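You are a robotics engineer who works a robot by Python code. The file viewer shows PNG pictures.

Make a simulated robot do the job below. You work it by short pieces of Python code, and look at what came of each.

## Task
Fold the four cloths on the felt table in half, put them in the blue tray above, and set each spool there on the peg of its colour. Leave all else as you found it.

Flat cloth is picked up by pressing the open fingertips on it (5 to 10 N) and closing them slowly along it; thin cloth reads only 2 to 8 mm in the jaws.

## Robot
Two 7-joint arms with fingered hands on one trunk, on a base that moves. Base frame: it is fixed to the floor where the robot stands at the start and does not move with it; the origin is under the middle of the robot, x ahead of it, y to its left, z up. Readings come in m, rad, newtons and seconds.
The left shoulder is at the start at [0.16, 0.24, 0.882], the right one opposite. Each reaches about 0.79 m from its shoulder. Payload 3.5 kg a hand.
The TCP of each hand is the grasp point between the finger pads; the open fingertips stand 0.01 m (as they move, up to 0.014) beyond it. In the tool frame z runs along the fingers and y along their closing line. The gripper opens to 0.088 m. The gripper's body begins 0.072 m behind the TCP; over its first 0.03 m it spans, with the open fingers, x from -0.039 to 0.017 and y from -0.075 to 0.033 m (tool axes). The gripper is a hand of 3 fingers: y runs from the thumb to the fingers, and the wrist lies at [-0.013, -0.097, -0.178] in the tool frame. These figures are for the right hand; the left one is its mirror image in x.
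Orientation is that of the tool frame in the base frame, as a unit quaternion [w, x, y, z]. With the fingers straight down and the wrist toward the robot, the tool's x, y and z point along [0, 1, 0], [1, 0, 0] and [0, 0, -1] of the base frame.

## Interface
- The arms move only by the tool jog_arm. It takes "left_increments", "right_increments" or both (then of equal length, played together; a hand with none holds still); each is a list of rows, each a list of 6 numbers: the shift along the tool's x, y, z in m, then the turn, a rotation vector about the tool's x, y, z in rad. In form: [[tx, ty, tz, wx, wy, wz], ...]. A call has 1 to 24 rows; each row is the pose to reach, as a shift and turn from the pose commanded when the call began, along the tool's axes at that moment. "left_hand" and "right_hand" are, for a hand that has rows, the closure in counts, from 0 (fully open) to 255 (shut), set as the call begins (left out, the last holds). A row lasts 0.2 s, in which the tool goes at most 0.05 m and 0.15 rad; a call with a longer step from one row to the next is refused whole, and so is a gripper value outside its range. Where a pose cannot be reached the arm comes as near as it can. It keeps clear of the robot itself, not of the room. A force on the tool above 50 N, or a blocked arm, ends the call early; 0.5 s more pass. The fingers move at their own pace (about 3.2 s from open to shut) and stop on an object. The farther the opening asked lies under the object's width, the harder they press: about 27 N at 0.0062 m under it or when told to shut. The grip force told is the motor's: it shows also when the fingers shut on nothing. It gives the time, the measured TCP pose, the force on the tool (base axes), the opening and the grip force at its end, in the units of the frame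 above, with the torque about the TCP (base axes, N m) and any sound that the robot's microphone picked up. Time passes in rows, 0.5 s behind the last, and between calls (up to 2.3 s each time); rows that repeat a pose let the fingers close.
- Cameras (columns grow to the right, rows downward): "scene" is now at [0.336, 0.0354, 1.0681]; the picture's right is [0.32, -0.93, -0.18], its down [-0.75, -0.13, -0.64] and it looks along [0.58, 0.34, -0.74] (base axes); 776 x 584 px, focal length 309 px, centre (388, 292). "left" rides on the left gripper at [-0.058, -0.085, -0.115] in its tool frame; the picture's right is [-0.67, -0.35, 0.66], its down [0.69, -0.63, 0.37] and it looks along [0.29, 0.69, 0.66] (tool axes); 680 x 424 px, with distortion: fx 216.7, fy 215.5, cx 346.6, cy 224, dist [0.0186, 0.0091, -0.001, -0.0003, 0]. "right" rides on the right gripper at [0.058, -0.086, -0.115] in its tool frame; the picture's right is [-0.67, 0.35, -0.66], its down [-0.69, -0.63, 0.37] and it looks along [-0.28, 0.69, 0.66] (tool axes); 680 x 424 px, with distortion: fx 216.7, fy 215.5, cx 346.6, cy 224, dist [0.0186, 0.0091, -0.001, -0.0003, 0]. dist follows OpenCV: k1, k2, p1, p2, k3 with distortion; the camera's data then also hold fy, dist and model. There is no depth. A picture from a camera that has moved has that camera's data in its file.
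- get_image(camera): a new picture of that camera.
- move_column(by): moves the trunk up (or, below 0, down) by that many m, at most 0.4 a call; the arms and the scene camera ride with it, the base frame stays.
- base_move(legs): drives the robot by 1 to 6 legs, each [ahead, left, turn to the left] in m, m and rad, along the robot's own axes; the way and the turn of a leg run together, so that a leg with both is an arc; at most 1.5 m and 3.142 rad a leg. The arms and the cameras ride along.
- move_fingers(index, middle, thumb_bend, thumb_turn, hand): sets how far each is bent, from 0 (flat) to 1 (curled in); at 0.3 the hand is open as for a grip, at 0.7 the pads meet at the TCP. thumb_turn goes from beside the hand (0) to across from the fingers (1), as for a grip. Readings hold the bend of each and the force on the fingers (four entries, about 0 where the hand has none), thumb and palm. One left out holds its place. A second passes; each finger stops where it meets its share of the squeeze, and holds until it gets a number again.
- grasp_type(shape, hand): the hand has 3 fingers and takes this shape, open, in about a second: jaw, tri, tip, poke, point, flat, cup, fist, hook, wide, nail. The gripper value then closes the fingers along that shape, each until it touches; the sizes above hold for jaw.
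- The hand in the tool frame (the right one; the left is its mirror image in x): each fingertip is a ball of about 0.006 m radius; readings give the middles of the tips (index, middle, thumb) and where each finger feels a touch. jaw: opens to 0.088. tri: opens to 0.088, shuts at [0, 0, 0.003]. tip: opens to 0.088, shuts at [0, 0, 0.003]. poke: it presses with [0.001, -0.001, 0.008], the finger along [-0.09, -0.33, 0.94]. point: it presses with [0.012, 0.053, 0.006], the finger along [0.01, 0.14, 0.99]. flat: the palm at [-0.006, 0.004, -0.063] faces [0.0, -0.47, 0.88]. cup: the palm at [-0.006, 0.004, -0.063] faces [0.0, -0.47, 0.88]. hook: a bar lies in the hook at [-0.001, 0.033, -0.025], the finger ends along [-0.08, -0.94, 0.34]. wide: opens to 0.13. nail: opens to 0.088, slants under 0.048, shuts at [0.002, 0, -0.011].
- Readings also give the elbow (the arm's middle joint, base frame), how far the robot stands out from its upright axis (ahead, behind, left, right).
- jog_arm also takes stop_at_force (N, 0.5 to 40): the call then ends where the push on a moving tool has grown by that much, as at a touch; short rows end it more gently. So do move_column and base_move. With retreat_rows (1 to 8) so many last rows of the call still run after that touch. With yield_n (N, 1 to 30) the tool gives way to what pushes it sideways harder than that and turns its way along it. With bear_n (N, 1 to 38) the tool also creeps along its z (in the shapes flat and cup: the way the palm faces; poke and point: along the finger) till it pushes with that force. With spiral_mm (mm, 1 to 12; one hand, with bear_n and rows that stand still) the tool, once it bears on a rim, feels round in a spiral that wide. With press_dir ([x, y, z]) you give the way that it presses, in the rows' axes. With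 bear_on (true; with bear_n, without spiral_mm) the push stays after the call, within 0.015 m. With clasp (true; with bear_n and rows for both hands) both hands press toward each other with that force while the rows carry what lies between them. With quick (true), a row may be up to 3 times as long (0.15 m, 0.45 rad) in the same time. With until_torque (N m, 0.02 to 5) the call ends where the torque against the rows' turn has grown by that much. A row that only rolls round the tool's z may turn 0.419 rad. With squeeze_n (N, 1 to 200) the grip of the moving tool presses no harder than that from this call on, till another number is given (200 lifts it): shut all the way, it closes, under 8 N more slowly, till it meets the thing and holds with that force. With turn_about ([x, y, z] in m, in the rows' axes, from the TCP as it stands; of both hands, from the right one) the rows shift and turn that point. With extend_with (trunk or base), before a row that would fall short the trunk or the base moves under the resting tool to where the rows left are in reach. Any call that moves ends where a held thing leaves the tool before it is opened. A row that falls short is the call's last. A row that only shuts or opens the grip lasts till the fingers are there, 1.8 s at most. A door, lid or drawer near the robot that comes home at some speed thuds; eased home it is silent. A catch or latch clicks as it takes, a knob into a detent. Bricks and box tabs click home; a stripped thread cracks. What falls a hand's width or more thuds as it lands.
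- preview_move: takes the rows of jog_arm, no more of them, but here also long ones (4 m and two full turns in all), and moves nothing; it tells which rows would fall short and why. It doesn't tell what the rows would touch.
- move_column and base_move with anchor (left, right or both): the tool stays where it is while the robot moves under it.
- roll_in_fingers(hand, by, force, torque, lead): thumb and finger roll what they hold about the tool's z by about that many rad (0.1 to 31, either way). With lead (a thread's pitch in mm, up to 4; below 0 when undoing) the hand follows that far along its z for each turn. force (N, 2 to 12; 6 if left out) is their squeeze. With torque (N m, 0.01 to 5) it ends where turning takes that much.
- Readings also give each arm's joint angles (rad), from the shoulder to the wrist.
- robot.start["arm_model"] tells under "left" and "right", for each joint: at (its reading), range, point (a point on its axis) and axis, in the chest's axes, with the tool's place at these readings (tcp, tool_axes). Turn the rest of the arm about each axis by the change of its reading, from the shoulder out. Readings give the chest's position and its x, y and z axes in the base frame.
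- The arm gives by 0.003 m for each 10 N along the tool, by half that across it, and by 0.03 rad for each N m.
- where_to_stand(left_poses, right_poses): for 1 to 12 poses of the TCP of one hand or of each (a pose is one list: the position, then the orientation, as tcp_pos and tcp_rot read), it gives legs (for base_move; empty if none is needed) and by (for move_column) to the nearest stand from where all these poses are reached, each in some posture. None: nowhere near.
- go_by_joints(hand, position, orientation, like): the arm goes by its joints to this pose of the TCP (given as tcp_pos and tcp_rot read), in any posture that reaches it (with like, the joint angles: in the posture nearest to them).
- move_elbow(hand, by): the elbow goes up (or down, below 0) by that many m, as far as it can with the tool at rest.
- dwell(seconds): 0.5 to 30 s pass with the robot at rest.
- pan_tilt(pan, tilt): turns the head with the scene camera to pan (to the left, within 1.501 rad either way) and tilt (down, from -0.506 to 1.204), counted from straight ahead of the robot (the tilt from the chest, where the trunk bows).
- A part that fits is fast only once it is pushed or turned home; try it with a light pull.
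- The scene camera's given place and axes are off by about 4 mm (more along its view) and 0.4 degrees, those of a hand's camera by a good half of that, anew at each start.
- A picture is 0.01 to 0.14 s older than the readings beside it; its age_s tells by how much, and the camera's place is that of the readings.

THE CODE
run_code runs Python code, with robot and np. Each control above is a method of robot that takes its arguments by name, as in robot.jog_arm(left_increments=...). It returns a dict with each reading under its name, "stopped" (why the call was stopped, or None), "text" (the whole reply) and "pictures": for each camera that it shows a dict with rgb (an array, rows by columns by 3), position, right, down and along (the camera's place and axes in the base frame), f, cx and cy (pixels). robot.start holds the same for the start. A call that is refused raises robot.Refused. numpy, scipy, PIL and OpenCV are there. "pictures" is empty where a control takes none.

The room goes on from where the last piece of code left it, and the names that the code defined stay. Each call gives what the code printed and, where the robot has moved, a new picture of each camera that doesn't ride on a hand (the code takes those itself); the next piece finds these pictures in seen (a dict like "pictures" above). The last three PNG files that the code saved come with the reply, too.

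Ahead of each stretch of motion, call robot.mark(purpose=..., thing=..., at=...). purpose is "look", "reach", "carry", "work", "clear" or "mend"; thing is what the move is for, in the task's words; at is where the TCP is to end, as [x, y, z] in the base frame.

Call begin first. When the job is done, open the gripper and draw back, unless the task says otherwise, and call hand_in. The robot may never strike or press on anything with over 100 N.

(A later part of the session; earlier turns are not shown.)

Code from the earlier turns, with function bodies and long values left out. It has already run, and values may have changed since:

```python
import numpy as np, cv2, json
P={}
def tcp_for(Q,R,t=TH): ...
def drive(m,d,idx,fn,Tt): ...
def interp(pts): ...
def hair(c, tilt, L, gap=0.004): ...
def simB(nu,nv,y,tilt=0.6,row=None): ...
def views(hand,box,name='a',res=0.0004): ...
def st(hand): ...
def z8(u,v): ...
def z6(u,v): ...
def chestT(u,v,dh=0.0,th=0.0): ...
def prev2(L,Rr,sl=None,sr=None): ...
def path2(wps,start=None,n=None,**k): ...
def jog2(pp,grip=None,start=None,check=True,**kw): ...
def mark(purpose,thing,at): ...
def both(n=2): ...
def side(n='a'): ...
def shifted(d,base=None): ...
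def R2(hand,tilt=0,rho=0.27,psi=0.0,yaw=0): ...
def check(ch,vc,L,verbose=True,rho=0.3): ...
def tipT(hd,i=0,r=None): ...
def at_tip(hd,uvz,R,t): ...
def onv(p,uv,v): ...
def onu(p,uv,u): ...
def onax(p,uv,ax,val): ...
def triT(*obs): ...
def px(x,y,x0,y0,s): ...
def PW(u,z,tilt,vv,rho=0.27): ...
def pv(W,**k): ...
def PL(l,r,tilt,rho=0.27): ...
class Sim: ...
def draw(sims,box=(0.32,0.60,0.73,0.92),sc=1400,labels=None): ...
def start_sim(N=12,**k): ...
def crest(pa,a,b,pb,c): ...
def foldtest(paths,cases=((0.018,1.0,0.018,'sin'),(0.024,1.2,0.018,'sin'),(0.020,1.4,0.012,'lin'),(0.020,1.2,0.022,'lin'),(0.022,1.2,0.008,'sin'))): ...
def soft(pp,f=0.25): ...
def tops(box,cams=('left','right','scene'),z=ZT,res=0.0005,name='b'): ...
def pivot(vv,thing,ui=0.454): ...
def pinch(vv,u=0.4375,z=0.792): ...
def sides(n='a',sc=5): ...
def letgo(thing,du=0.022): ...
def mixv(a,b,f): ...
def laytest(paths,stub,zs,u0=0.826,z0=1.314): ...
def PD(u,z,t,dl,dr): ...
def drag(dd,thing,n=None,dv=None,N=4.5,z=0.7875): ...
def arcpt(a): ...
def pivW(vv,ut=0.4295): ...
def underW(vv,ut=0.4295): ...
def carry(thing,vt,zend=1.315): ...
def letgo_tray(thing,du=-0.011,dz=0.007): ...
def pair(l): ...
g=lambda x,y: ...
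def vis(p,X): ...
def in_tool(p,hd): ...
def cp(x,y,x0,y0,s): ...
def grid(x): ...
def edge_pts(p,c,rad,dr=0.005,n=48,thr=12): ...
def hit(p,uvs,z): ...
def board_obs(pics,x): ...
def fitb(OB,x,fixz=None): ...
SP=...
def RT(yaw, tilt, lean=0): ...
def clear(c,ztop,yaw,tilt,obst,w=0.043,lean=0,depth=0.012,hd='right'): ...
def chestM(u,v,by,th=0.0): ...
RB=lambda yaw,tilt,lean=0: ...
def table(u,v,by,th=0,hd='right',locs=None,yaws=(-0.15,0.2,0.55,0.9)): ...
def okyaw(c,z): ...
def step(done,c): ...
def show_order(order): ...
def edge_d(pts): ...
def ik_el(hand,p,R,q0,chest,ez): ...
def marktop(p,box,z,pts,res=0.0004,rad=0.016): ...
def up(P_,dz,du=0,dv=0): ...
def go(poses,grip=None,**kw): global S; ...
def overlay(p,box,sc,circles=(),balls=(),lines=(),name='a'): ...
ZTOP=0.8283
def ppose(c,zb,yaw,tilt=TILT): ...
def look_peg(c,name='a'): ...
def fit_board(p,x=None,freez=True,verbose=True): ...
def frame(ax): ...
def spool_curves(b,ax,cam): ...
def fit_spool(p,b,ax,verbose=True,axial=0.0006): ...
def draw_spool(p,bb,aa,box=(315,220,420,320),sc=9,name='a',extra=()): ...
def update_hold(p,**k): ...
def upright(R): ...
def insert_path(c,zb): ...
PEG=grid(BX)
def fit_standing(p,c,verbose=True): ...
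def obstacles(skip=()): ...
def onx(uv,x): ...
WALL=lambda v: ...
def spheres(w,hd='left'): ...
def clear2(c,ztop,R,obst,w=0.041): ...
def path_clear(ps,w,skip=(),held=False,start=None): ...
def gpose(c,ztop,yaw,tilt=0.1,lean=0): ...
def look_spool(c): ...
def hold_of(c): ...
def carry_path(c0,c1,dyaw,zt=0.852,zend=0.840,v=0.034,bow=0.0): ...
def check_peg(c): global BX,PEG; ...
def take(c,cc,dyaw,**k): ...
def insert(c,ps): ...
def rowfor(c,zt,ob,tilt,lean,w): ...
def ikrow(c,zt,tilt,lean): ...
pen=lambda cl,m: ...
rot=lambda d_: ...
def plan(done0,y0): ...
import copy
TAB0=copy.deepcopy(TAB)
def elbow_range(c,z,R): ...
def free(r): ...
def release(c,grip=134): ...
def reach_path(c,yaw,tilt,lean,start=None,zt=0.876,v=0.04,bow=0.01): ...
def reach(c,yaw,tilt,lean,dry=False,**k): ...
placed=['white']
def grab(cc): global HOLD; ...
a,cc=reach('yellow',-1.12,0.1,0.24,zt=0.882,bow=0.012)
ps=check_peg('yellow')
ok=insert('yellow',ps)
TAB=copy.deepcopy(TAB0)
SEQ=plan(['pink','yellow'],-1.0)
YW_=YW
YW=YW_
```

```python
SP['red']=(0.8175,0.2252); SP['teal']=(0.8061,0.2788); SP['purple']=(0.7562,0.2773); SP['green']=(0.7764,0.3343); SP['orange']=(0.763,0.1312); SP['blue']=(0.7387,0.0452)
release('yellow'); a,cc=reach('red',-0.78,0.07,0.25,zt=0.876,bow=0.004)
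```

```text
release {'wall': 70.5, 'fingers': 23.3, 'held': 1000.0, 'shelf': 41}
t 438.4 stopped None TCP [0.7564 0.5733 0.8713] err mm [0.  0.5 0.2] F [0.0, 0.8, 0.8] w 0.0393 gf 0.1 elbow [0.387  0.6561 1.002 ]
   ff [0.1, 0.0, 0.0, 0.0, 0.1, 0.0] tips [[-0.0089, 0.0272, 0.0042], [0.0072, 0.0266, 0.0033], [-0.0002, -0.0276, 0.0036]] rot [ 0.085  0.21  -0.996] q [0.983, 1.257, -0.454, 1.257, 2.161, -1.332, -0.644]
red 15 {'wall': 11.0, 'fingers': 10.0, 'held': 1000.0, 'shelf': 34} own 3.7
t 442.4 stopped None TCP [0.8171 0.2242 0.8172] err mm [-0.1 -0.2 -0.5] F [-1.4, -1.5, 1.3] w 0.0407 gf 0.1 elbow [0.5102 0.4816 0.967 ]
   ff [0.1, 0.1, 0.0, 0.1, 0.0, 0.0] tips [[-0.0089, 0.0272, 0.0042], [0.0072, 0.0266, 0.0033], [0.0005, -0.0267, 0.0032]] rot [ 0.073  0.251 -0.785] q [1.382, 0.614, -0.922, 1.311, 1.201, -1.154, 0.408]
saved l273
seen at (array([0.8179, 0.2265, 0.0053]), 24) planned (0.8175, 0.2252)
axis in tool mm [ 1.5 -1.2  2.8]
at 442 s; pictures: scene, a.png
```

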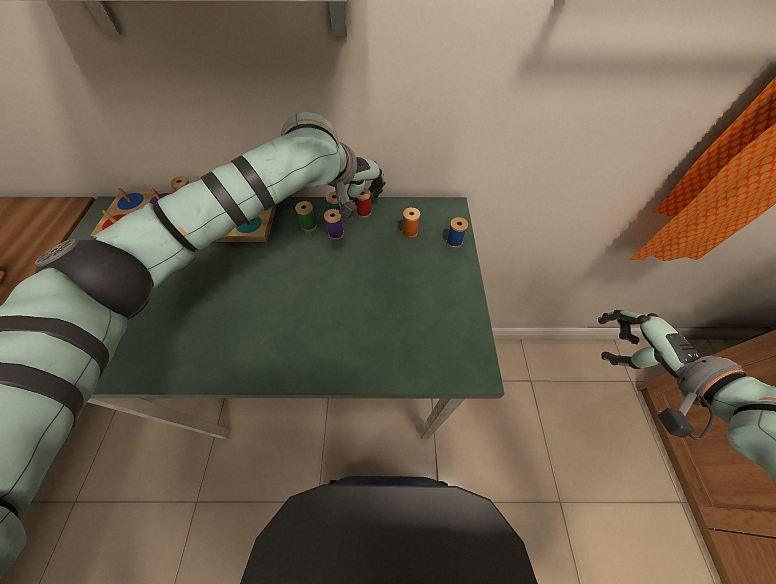

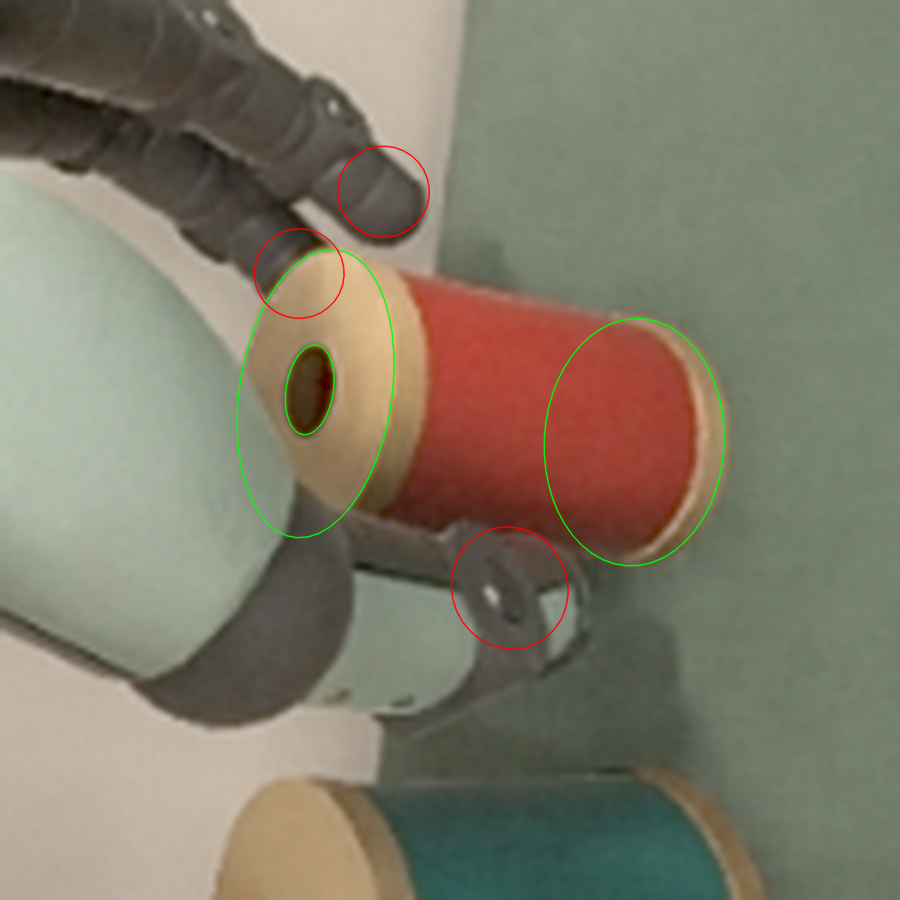

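```python
grab(cc); take('red',cc,0.42,bow=0.012,zt=0.858,v=0.04); ps=check_peg('red')
```

```text
t 443.6 stopped None TCP [0.8172 0.2254 0.8173] err mm [-0.4 -0.3 -0.4] F [-1.4, -1.1, 1.6] w 0.0211 gf 5.8 elbow [0.5103 0.4826 0.967 ]
   ff [4.7, 1.3, 0.0, 0.1, 6.1, 0.0] tips [[-0.008, 0.0168, 0.0043], [0.0075, 0.0173, 0.0028], [-0.0001, -0.021, 0.003]] rot [ 0.073  0.251 -0.785] q [1.381, 0.616, -0.922, 1.312, 1.203, -1.154, 0.408]
  > left_touch: [[-0.0072, 0.0133, 0.0043], [0.005, 0.0127, 0.0013], [0.0003, -0.0157, 0.0035]]
carry 18 {'wall': 12.7, 'fingers': 11.6, 'held': 13.2, 'shelf': 11}
t 448.3 stopped None TCP [0.7553 0.7016 0.8802] err mm [-1.9 -0.   1.2] F [1.5, -1.4, 1.1] w 0.0214 gf 6.2 elbow [0.3541 0.6788 1.037 ]
   ff [5.7, 1.6, 0.1, 0.0, 7.3, 0.0] tips [[-0.008, 0.0168, 0.0043], [0.0068, 0.016, 0.0026], [-0.0009, -0.0211, 0.0033]] rot [ 0.067  0.254 -0.36 ] q [0.941, 1.44, -0.559, 1.23, 1.827, -1.025, -0.192]
  > left_touch: [[-0.0065, 0.0128, 0.0043], [0.0053, 0.0123, 0.0016], [-0.0017, -0.0162, 0.0042]]
saved l274
spool bottom [0.7553 0.7039 0.8418] lean [-0.033 -0.045] shift mm [-0.1  0.8  0.6] rms 0.31 {np.str_('foot'): 23, np.str_('hole'): 25, np.str_('rim'): 14, np.str_('side'): 14, np.str_('flange'): 16}
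board [0.79   0.5739 0.799  0.015  0.0624 0.0644] med 0.15 [('blue', 25), ('purple', 45), ('pink', 25), ('white', 27), ('black', 20), ('red', 46), ('orange', 47), ('yellow', 38), ('green', 35)]
hole - peg mm [-1.5  1.7 42.8]
insert [ 0.06  0.21 -0.36] {'wall': 56.4, 'fingers': 23.5, 'held': 1000.0, 'shelf': 30} open {'wall': 54.7, 'fingers': 25.3, 'held': 1000.0, 'shelf': 35}
at 448 s; pictures: scene, a.png
```

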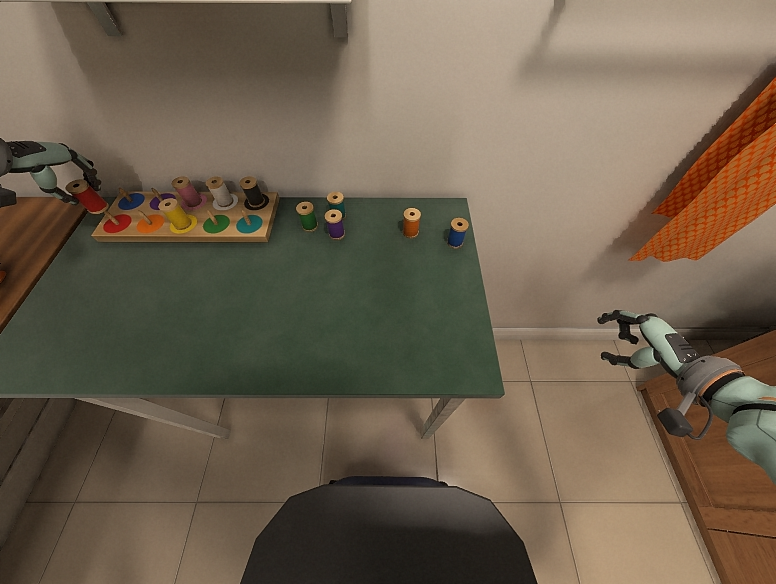

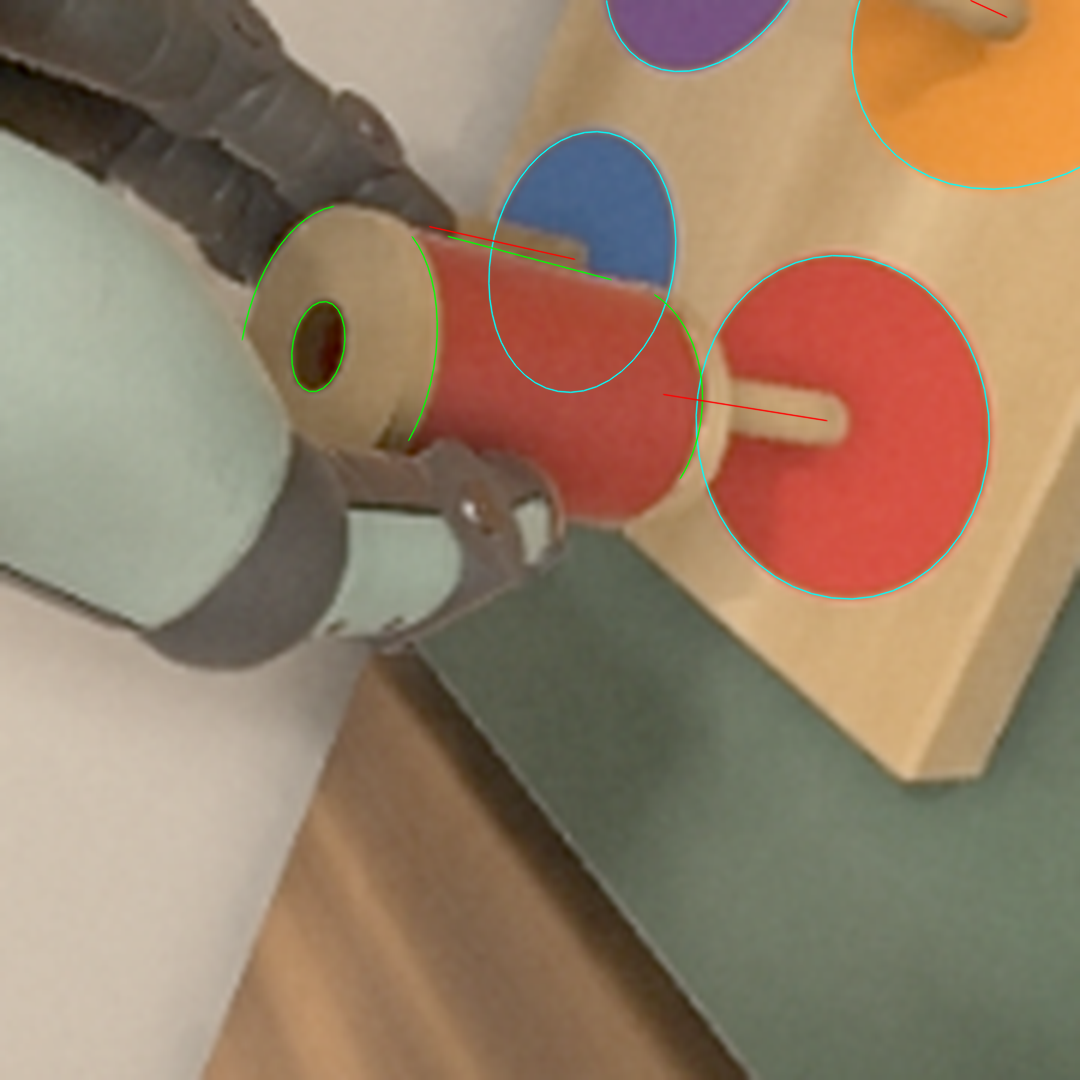

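```python
ok=insert('red',ps); print(ok); assert ok
release('red'); a,cc=reach('green',-0.32,0.1,0.05,zt=0.882,bow=0.006)
```

```text
t 450.8 stopped None TCP [0.7582 0.7011 0.8382] err mm [ 0.3 -0.4  0.6] F [-0.5, -1.2, 0.2] w 0.0207 gf 5.5 elbow [0.3627 0.6724 1.015 ]
   ff [5.5, 1.5, 0.0, 0.1, 7.1, 0.0] tips [[-0.008, 0.0168, 0.0043], [0.0068, 0.017, 0.0027], [0.0002, -0.0192, 0.0032]] rot [ 0.06   0.207 -0.357] q [0.909, 1.363, -0.557, 1.152, 1.84, -0.991, -0.262]
  > left_touch: [[-0.007, 0.0129, 0.0041], [0.0056, 0.0133, 0.0032], [-0.0011, -0.0159, 0.0031]]
saved l275
spool bottom [0.7566 0.7017 0.7998] lean [0.007 0.006] shift mm [-0.7 -0.   0. ] rms 0.35 {np.str_('foot'): 23, np.str_('hole'): 25, np.str_('rim'): 14, np.str_('side'): 13, np.str_('flange'): 16}
board [0.7896 0.5738 0.7991 0.0146 0.0624 0.0644] med 0.15 [('blue', 22), ('purple', 46), ('pink', 30), ('white', 19), ('red', 36), ('orange', 46), ('yellow', 37), ('green', 26)]
seated: hole - peg mm [ 0.1 -0.5  0.7]
True
release {'wall': 54.2, 'fingers': 20.2, 'held': 1000.0, 'shelf': 37}
t 453.6 stopped None TCP [0.7554 0.7017 0.8721] err mm [ 0.1  0.6 -0.1] F [0.2, -1.2, -0.1] w 0.0414 gf 0.0 elbow [0.3589 0.6756 1.031 ]
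   ff [0.1, 0.0, 0.1, 0.1, 0.0, 0.0] tips [[-0.0068, 0.0268, 0.0029], [0.0069, 0.0272, 0.0049], [0.0001, -0.0272, 0.0022]] rot [ 0.06   0.207 -0.357] q [0.944, 1.412, -0.545, 1.182, 1.874, -1.061, -0.216]
green 15 {'wall': 39.7, 'fingers': 14.3, 'held': 1000.0, 'shelf': 25} own 3.6
t 457.6 stopped None TCP [0.7758 0.3332 0.8177] err mm [-0.7 -0.9 -0.1] F [-0.3, 0.2, 1.0] w 0.0414 gf 0.2 elbow [0.4629 0.5751 0.967 ]
   ff [0.1, 0.0, 0.0, 0.1, 0.0, 0.0] tips [[-0.0068, 0.0268, 0.0029], [0.0069, 0.0272, 0.0049], [0.0001, -0.0272, 0.0022]] rot [ 0.096  0.05  -0.32 ] q [1.204, 0.918, -0.853, 1.649, 1.162, -1.271, 0.993]
saved l276
seen at (array([0.7765, 0.3344, 0.005 ]), 24) planned (0.7764, 0.3343)
axis in tool mm [1.2 0.  3. ]
at 458 s; pictures: scene, b.png, a.png
```

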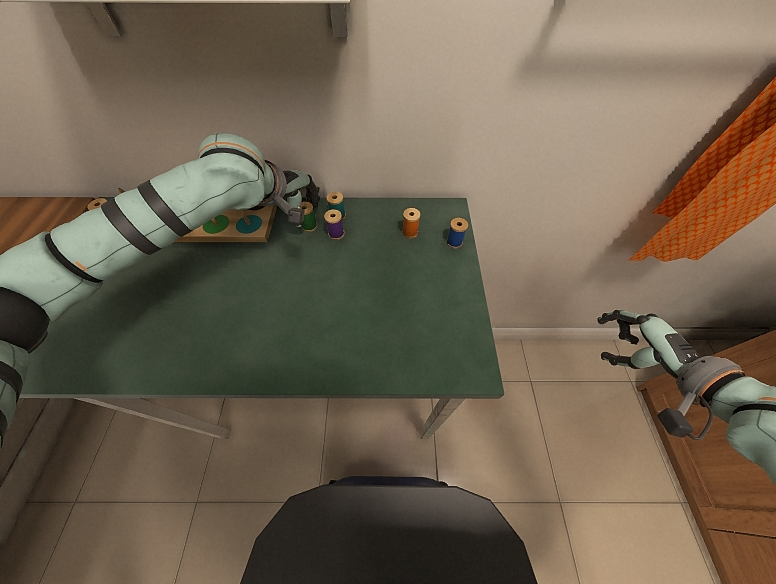

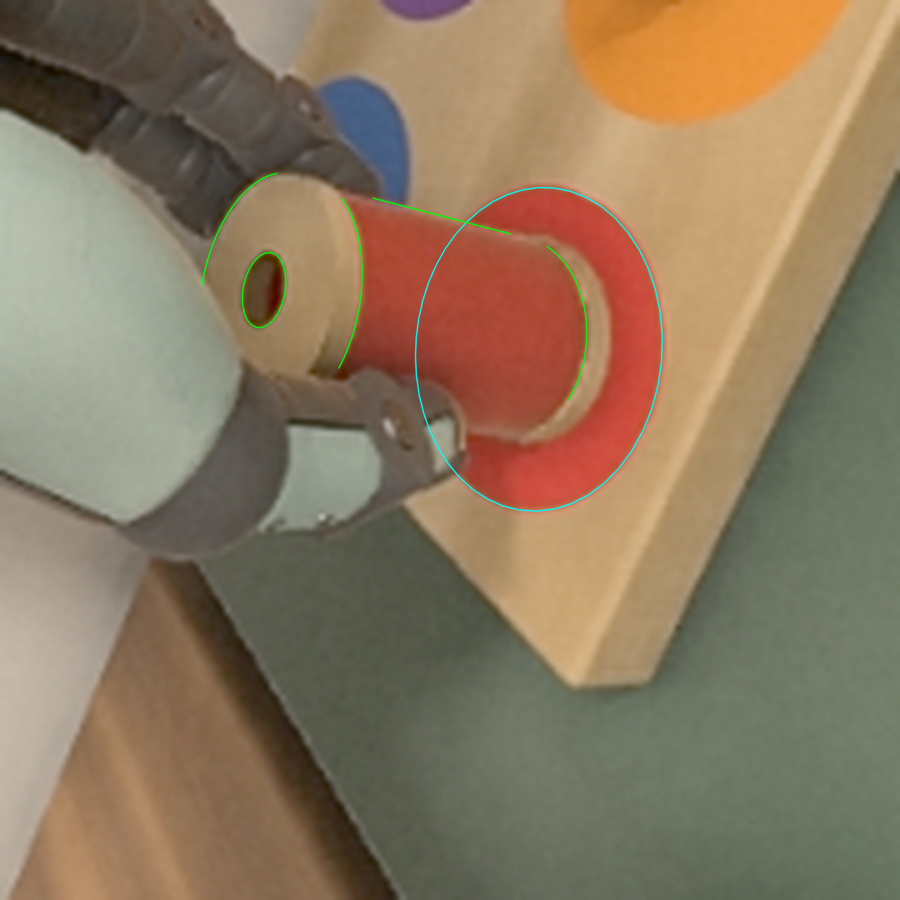

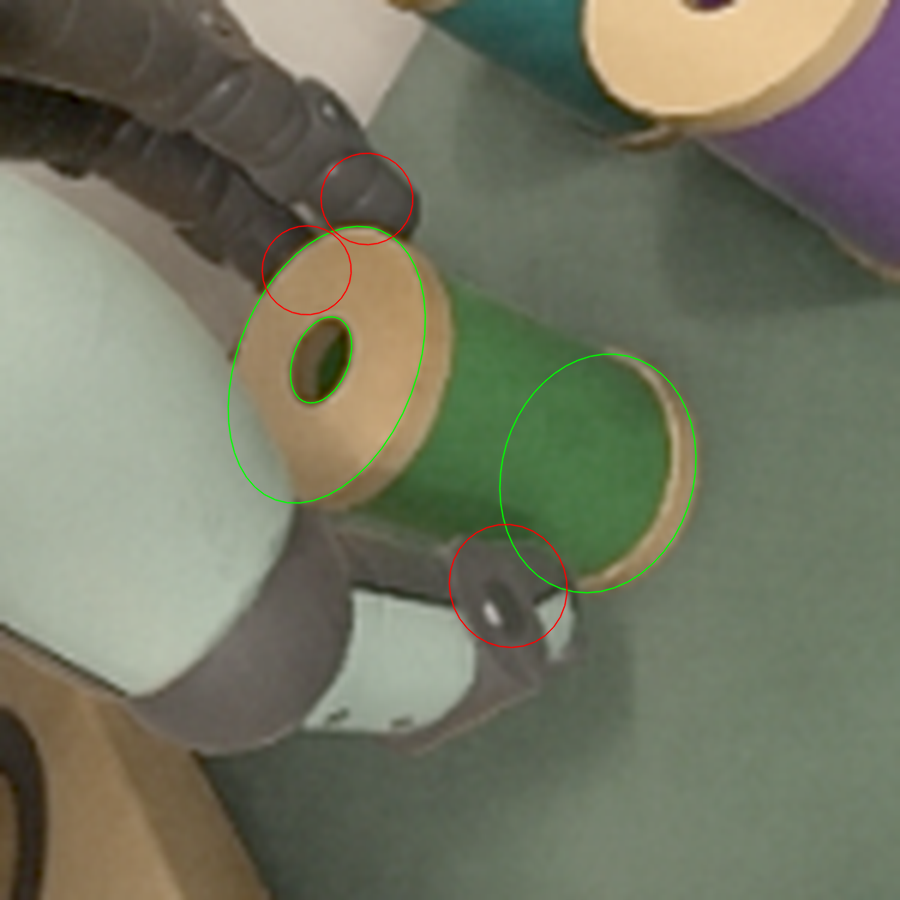

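```python
grab(cc); take('green',cc,-0.48,bow=0.004,zt=0.848,v=0.036); ps=check_peg('green')
```

```text
t 458.9 stopped None TCP [0.7769 0.3348 0.8182] err mm [0.2 0.6 0.4] F [-0.2, 0.6, 1.6] w 0.0258 gf 4.0 elbow [0.463  0.5761 0.967 ]
   ff [1.8, 0.7, 0.1, 0.0, 2.8, 0.0] tips [[-0.0064, 0.0188, 0.0033], [0.0072, 0.0163, 0.0027], [-0.0002, -0.0206, 0.0023]] rot [ 0.096  0.05  -0.32 ] q [1.204, 0.92, -0.852, 1.644, 1.166, -1.267, 0.986]
  > left_touch: [[-0.0079, 0.0134, 0.0031], [0.0047, 0.0123, 0.0026], [0.0, -0.0166, 0.0035]]
carry 9 {'wall': 41.2, 'fingers': 17.8, 'held': 18.0, 'shelf': 20}
t 461.3 stopped None TCP [0.76   0.5097 0.8789] err mm [-0.3  0.5 -1. ] F [-0.2, -0.7, 1.3] w 0.0238 gf 5.7 elbow [0.4016 0.6484 1.007 ]
   ff [3.3, 1.4, 0.0, 0.0, 5.1, 0.0] tips [[-0.0074, 0.0183, 0.0026], [0.0079, 0.0157, 0.003], [0.0002, -0.0202, 0.0028]] rot [ 0.099  0.048 -0.804] q [1.065, 1.239, -0.559, 1.381, 2.058, -1.257, -0.239]
  > left_touch: [[-0.0081, 0.0142, 0.0025], [0.0049, 0.0116, 0.004], [-0.0001, -0.0158, 0.0028]]
saved l277
spool bottom [0.7596 0.5081 0.8394] lean [-0.033  0.047] shift mm [ 0.1 -1.2  0.4] rms 0.32 {np.str_('foot'): 24, np.str_('hole'): 25, np.str_('rim'): 14, np.str_('side'): 13, np.str_('flange'): 16}
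board [0.7902 0.5749 0.7987 0.0145 0.0624 0.0644] med 0.12 [('purple', 22), ('pink', 28), ('white', 11), ('black', 30), ('yellow', 42), ('green', 38), ('teal', 47)]
hole - peg mm [-0.4 -1.9 40.8]
insert [ 0.04  0.07 -0.81] {'wall': 60.6, 'fingers': 14.7, 'held': 1000.0, 'shelf': 28} open {'wall': 59.3, 'fingers': 15.6, 'held': 1000.0, 'shelf': 32}
at 461 s; pictures: scene, a.png
```

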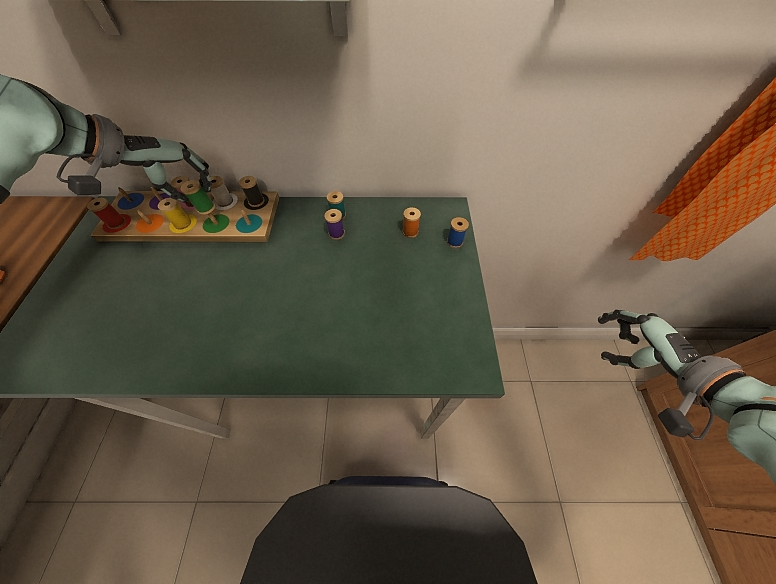

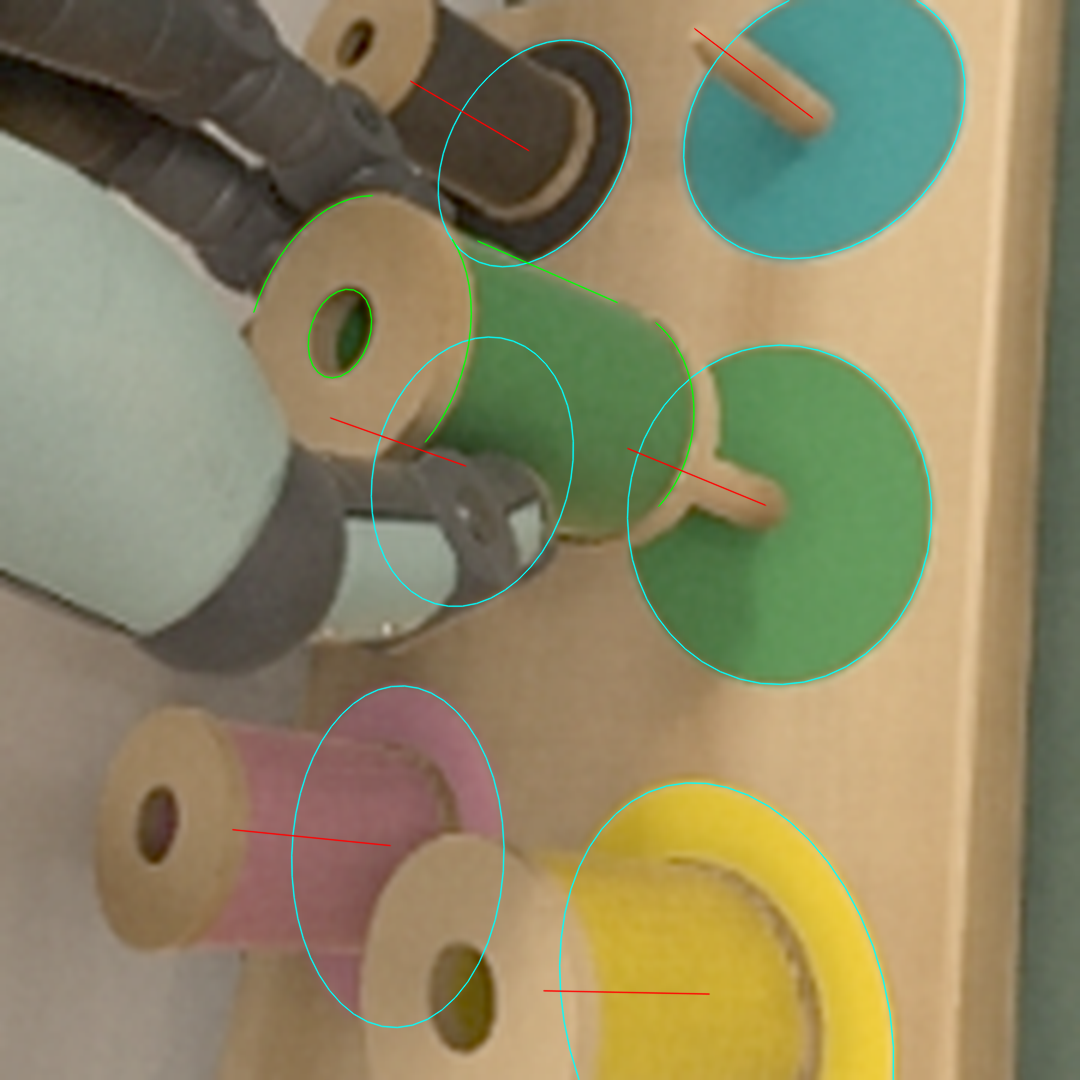

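```python
ok=insert('green',ps); print(ok); assert ok
release('green'); a,cc=reach('teal',-1.0,0.08,0.06,zt=0.874,bow=0.0,v=0.038)
```

```text
t 463.6 stopped None TCP [0.7614 0.5093 0.8389] err mm [-0.1 -0.3  0.6] F [-0.8, -0.6, 0.2] w 0.0238 gf 6.5 elbow [0.4063 0.6421 0.993 ]
   ff [3.4, 1.3, 0.0, 0.1, 5.0, 0.0] tips [[-0.0074, 0.0183, 0.0026], [0.0079, 0.0157, 0.003], [0.0002, -0.0202, 0.0028]] rot [ 0.041  0.065 -0.806] q [1.045, 1.19, -0.597, 1.356, 1.977, -1.234, -0.255]
  > left_touch: [[-0.0079, 0.0142, 0.0039], [0.005, 0.0119, 0.0038], [-0.0001, -0.0165, 0.003]]
saved l278
spool bottom [0.76   0.5097 0.7995] lean [-0.009 -0.005] shift mm [ 0.1 -0.   0. ] rms 0.29 {np.str_('foot'): 22, np.str_('hole'): 25, np.str_('rim'): 14, np.str_('side'): 13, np.str_('flange'): 16}
board [0.79   0.5748 0.7989 0.0146 0.0624 0.0644] med 0.12 [('purple', 12), ('pink', 16), ('black', 25), ('yellow', 36), ('green', 35), ('teal', 46)]
seated: hole - peg mm [ 0.2 -0.3  0.5]
True
release {'wall': 59.1, 'fingers': 14.1, 'held': 1000.0, 'shelf': 33}
t 466.3 stopped None TCP [0.7578 0.5099 0.8723] err mm [-0.6  0.7 -0.6] F [0.6, -1.3, 0.1] w 0.0419 gf 0.1 elbow [0.4055 0.6462 1.009 ]
   ff [0.0, 0.1, 0.0, 0.1, 0.0, 0.0] tips [[-0.0069, 0.0269, 0.003], [0.0076, 0.0259, 0.004], [0.0014, -0.0282, 0.0032]] rot [ 0.041  0.065 -0.803] q [1.089, 1.232, -0.59, 1.386, 2.021, -1.293, -0.197]
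teal 12 {'wall': 22.8, 'fingers': 14.9, 'held': 1000.0, 'shelf': 30} own 3.7
t 469.1 stopped None TCP [0.807  0.2772 0.8177] err mm [ 0.9 -1.3 -0.1] F [0.9, -1.4, 0.2] w 0.0419 gf 0.0 elbow [0.4979 0.5153 0.964 ]
   ff [0.0, 0.1, 0.1, 0.0, 0.0, 0.0] tips [[-0.0069, 0.0269, 0.003], [0.0076, 0.0259, 0.004], [-0.0005, -0.028, 0.0032]] rot [ 0.082  0.058 -0.997] q [1.312, 0.709, -0.773, 1.194, 1.716, -1.187, -0.129]
saved l279
seen at (array([0.8063, 0.2794, 0.005 ]), 24) planned (0.8061, 0.2788)
axis in tool mm [ 0.5 -2.4  2.7]
at 469 s; pictures: scene, b.png, a.png
```

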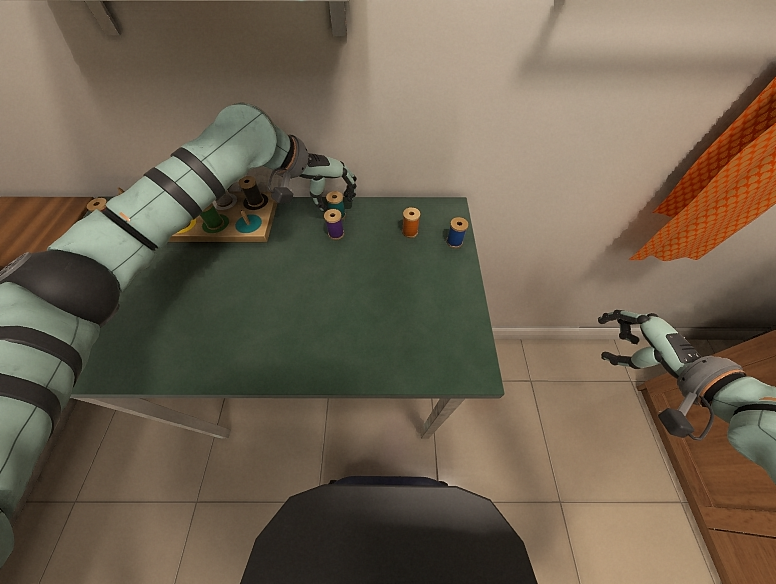

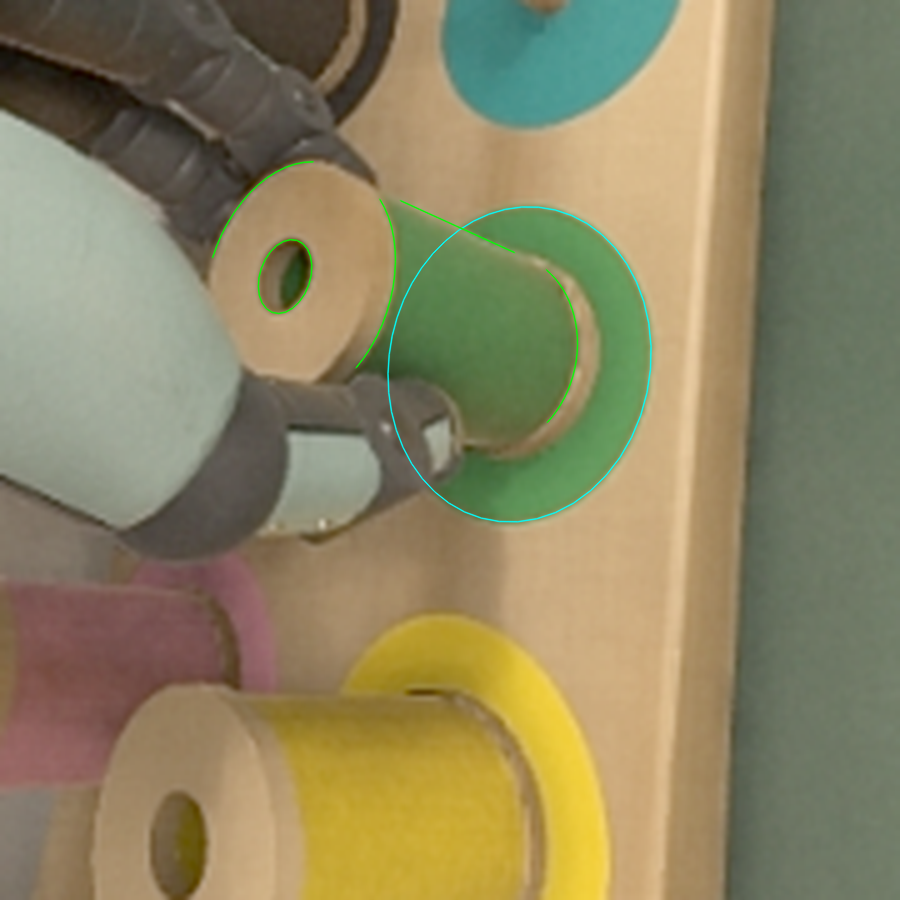

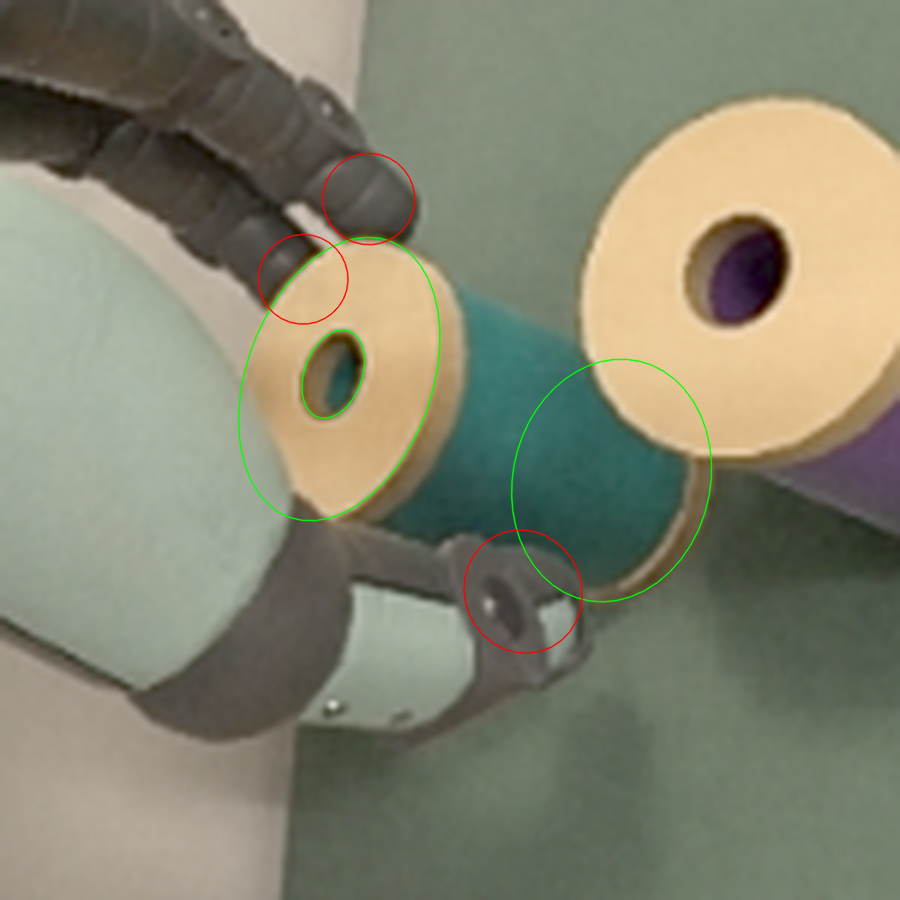

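```python
grab(cc); take('teal',cc,0.2,bow=0.004,zt=0.846,v=0.036); ps=check_peg('teal')
```

```text
t 470.4 stopped None TCP [0.8065 0.2796 0.8183] err mm [0.2 0.6 0.5] F [0.4, -1.4, 0.8] w 0.0256 gf 4.7 elbow [0.497  0.5173 0.964 ]
   ff [2.3, 1.4, 0.1, 0.0, 3.9, 0.1] tips [[-0.0072, 0.0191, 0.0031], [0.0073, 0.017, 0.003], [0.0002, -0.0197, 0.0021]] rot [ 0.082  0.058 -0.997] q [1.311, 0.716, -0.771, 1.201, 1.719, -1.19, -0.129]
  > left_touch: [[-0.0073, 0.015, 0.0027], [0.0044, 0.0125, 0.0041], [0.0001, -0.015, 0.0033]]
carry 9 {'wall': 22.2, 'fingers': 18.7, 'held': 17.5, 'shelf': 20}
t 472.6 stopped None TCP [0.7613 0.4461 0.8807] err mm [0.3 0.2 0.7] F [0.5, -1.4, 0.7] w 0.0251 gf 6.0 elbow [0.4189 0.6345 1.006 ]
   ff [2.9, 2.1, 0.0, 0.0, 5.1, 0.1] tips [[-0.0072, 0.0191, 0.0031], [0.0072, 0.0173, 0.003], [0.0, -0.0196, 0.0016]] rot [ 0.086  0.063 -0.805] q [1.136, 1.182, -0.634, 1.503, 1.904, -1.223, -0.035]
  > left_touch: [[-0.0068, 0.0154, 0.0032], [0.0048, 0.0135, 0.0033], [0.0005, -0.0143, 0.0028]]
saved l280
spool bottom [0.7627 0.4459 0.8409] lean [-0.047  0.001] shift mm [1.2 0.1 0.2] rms 0.21 {np.str_('foot'): 24, np.str_('hole'): 25, np.str_('rim'): 14, np.str_('side'): 13, np.str_('flange'): 16}
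board [0.7901 0.5754 0.7986 0.0141 0.0624 0.0644] med 0.13 [('pink', 18), ('white', 28), ('black', 12), ('green', 38), ('teal', 40)]
hole - peg mm [ 2.  -0.2 42.4]
insert [ 0.05  0.04 -0.8 ] {'wall': 61.3, 'fingers': 15.1, 'held': 1000.0, 'shelf': 27} open {'wall': 60.1, 'fingers': 16.2, 'held': 1000.0, 'shelf': 33}
at 473 s; pictures: scene, a.png
```

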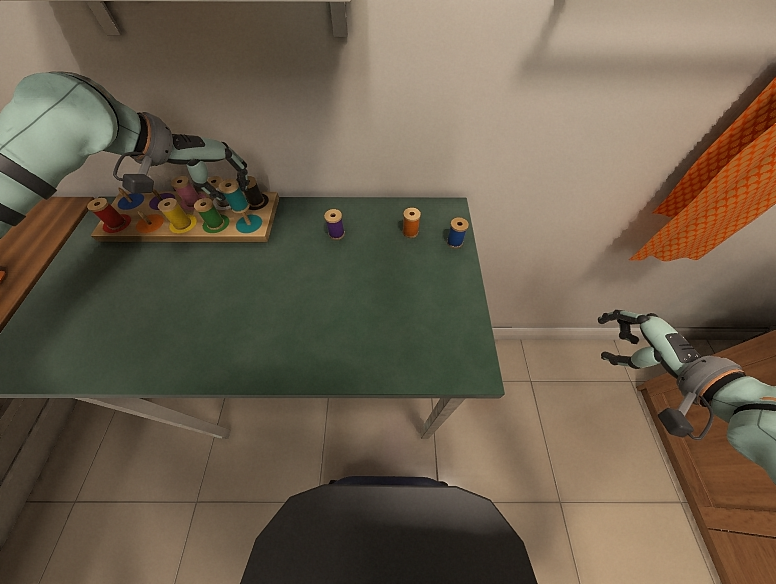

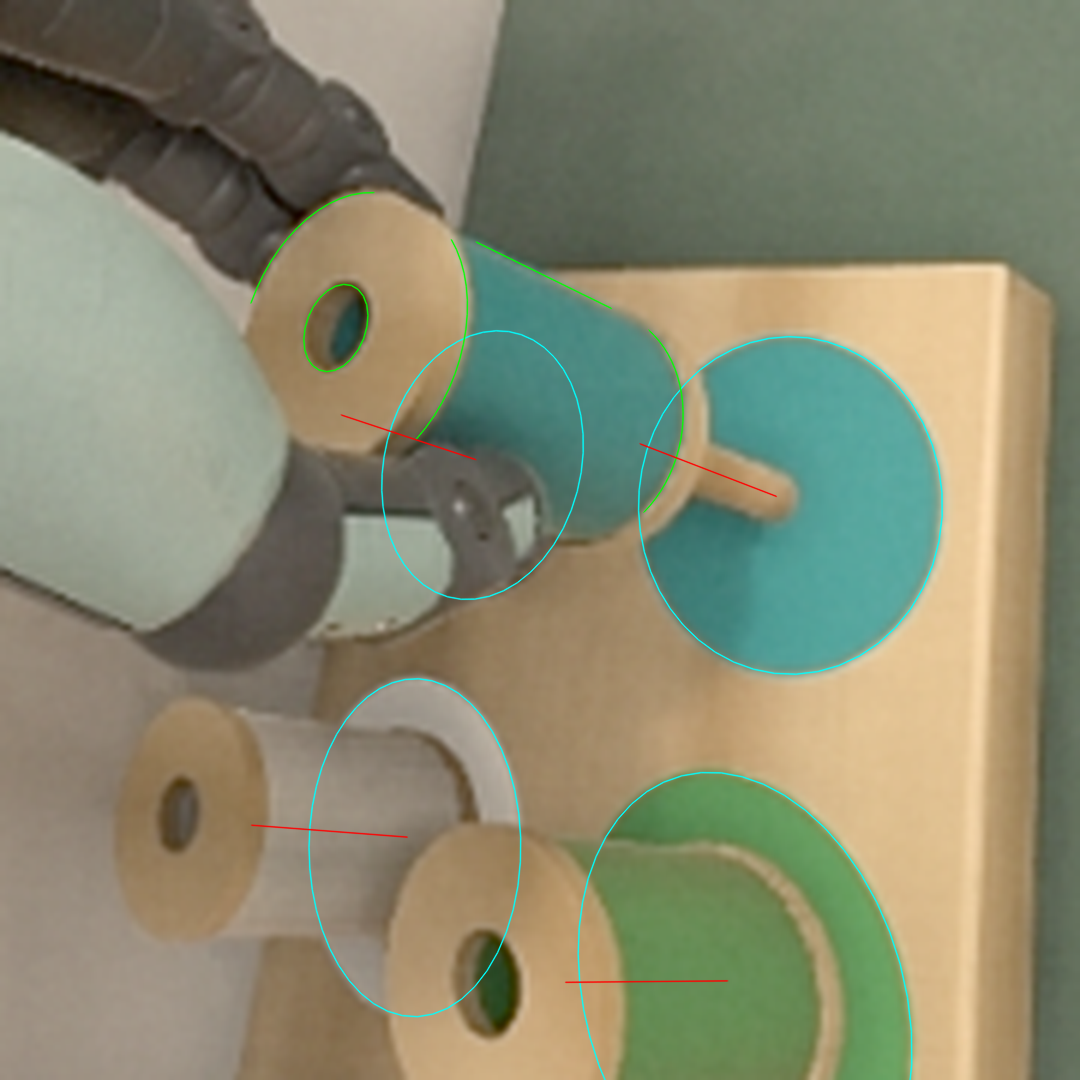

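```python
ok=insert('teal',ps); print(ok); assert ok
release('teal'); a,cc=reach('purple',-0.1,0.16,-0.22,zt=0.872,bow=0.0,v=0.036)
```

```text
t 475.1 stopped None TCP [0.7608 0.446  0.8382] err mm [-0.2 -0.  -0.3] F [0.5, -2.0, 1.2] w 0.0251 gf 5.7 elbow [0.4216 0.6283 0.9879]
   ff [3.0, 2.2, 0.0, 0.0, 5.2, 0.1] tips [[-0.0072, 0.0191, 0.0031], [0.0072, 0.0173, 0.003], [0.0, -0.0196, 0.0016]] rot [ 0.049  0.037 -0.797] q [1.094, 1.131, -0.66, 1.459, 1.866, -1.197, -0.065]
  > left_touch: [[-0.0069, 0.0147, 0.003], [0.0052, 0.0118, 0.0029], [-0.0004, -0.0148, 0.003]]
saved l281
spool bottom [0.7609 0.4461 0.7986] lean [-0.01  -0.006] shift mm [ 0.4 -0.1  0.1] rms 0.24 {np.str_('foot'): 22, np.str_('hole'): 25, np.str_('rim'): 14, np.str_('side'): 14, np.str_('flange'): 16}
board [0.7901 0.5752 0.7989 0.0146 0.0624 0.0644] med 0.12 [('pink', 12), ('white', 16), ('green', 30), ('teal', 35)]
seated: hole - peg mm [ 0.1  0.1 -0.3]
True
release {'wall': 59.8, 'fingers': 14.3, 'held': 1000.0, 'shelf': 34}
t 477.7 stopped None TCP [0.7578 0.4464 0.8725] err mm [0.  0.5 0.3] F [-1.0, -1.0, 0.2] w 0.0414 gf 0.1 elbow [0.4218 0.6323 1.005 ]
   ff [0.0, 0.0, 0.0, 0.1, 0.0, 0.0] tips [[-0.0074, 0.0274, 0.0029], [0.0073, 0.0268, 0.0032], [0.0, -0.0286, 0.0026]] rot [ 0.049  0.037 -0.797] q [1.145, 1.171, -0.653, 1.487, 1.916, -1.258, -0.012]
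purple 13 {'wall': 58.5, 'fingers': 14.6, 'held': 1000.0, 'shelf': 34} own 3.4
t 480.6 stopped None TCP [0.7559 0.277  0.8179] err mm [-0.4 -0.9  0.1] F [-0.2, -1.7, 2.3] w 0.0414 gf 0.1 elbow [0.4605 0.5673 0.946 ]
   ff [0.0, 0.0, 0.0, 0.0, 0.0, 0.0] tips [[-0.0074, 0.0274, 0.0029], [0.0073, 0.0268, 0.0032], [0.0, -0.0286, 0.0026]] rot [ 0.156 -0.221 -0.098] q [1.15, 0.862, -0.845, 1.763, 1.012, -1.251, 1.422]
saved l282
seen at (array([0.7555, 0.2775, 0.0047]), 22) planned (0.7562, 0.2773)
axis in tool mm [ 1.1 -0.9  2.8]
at 481 s; pictures: scene, b.png, a.png
```

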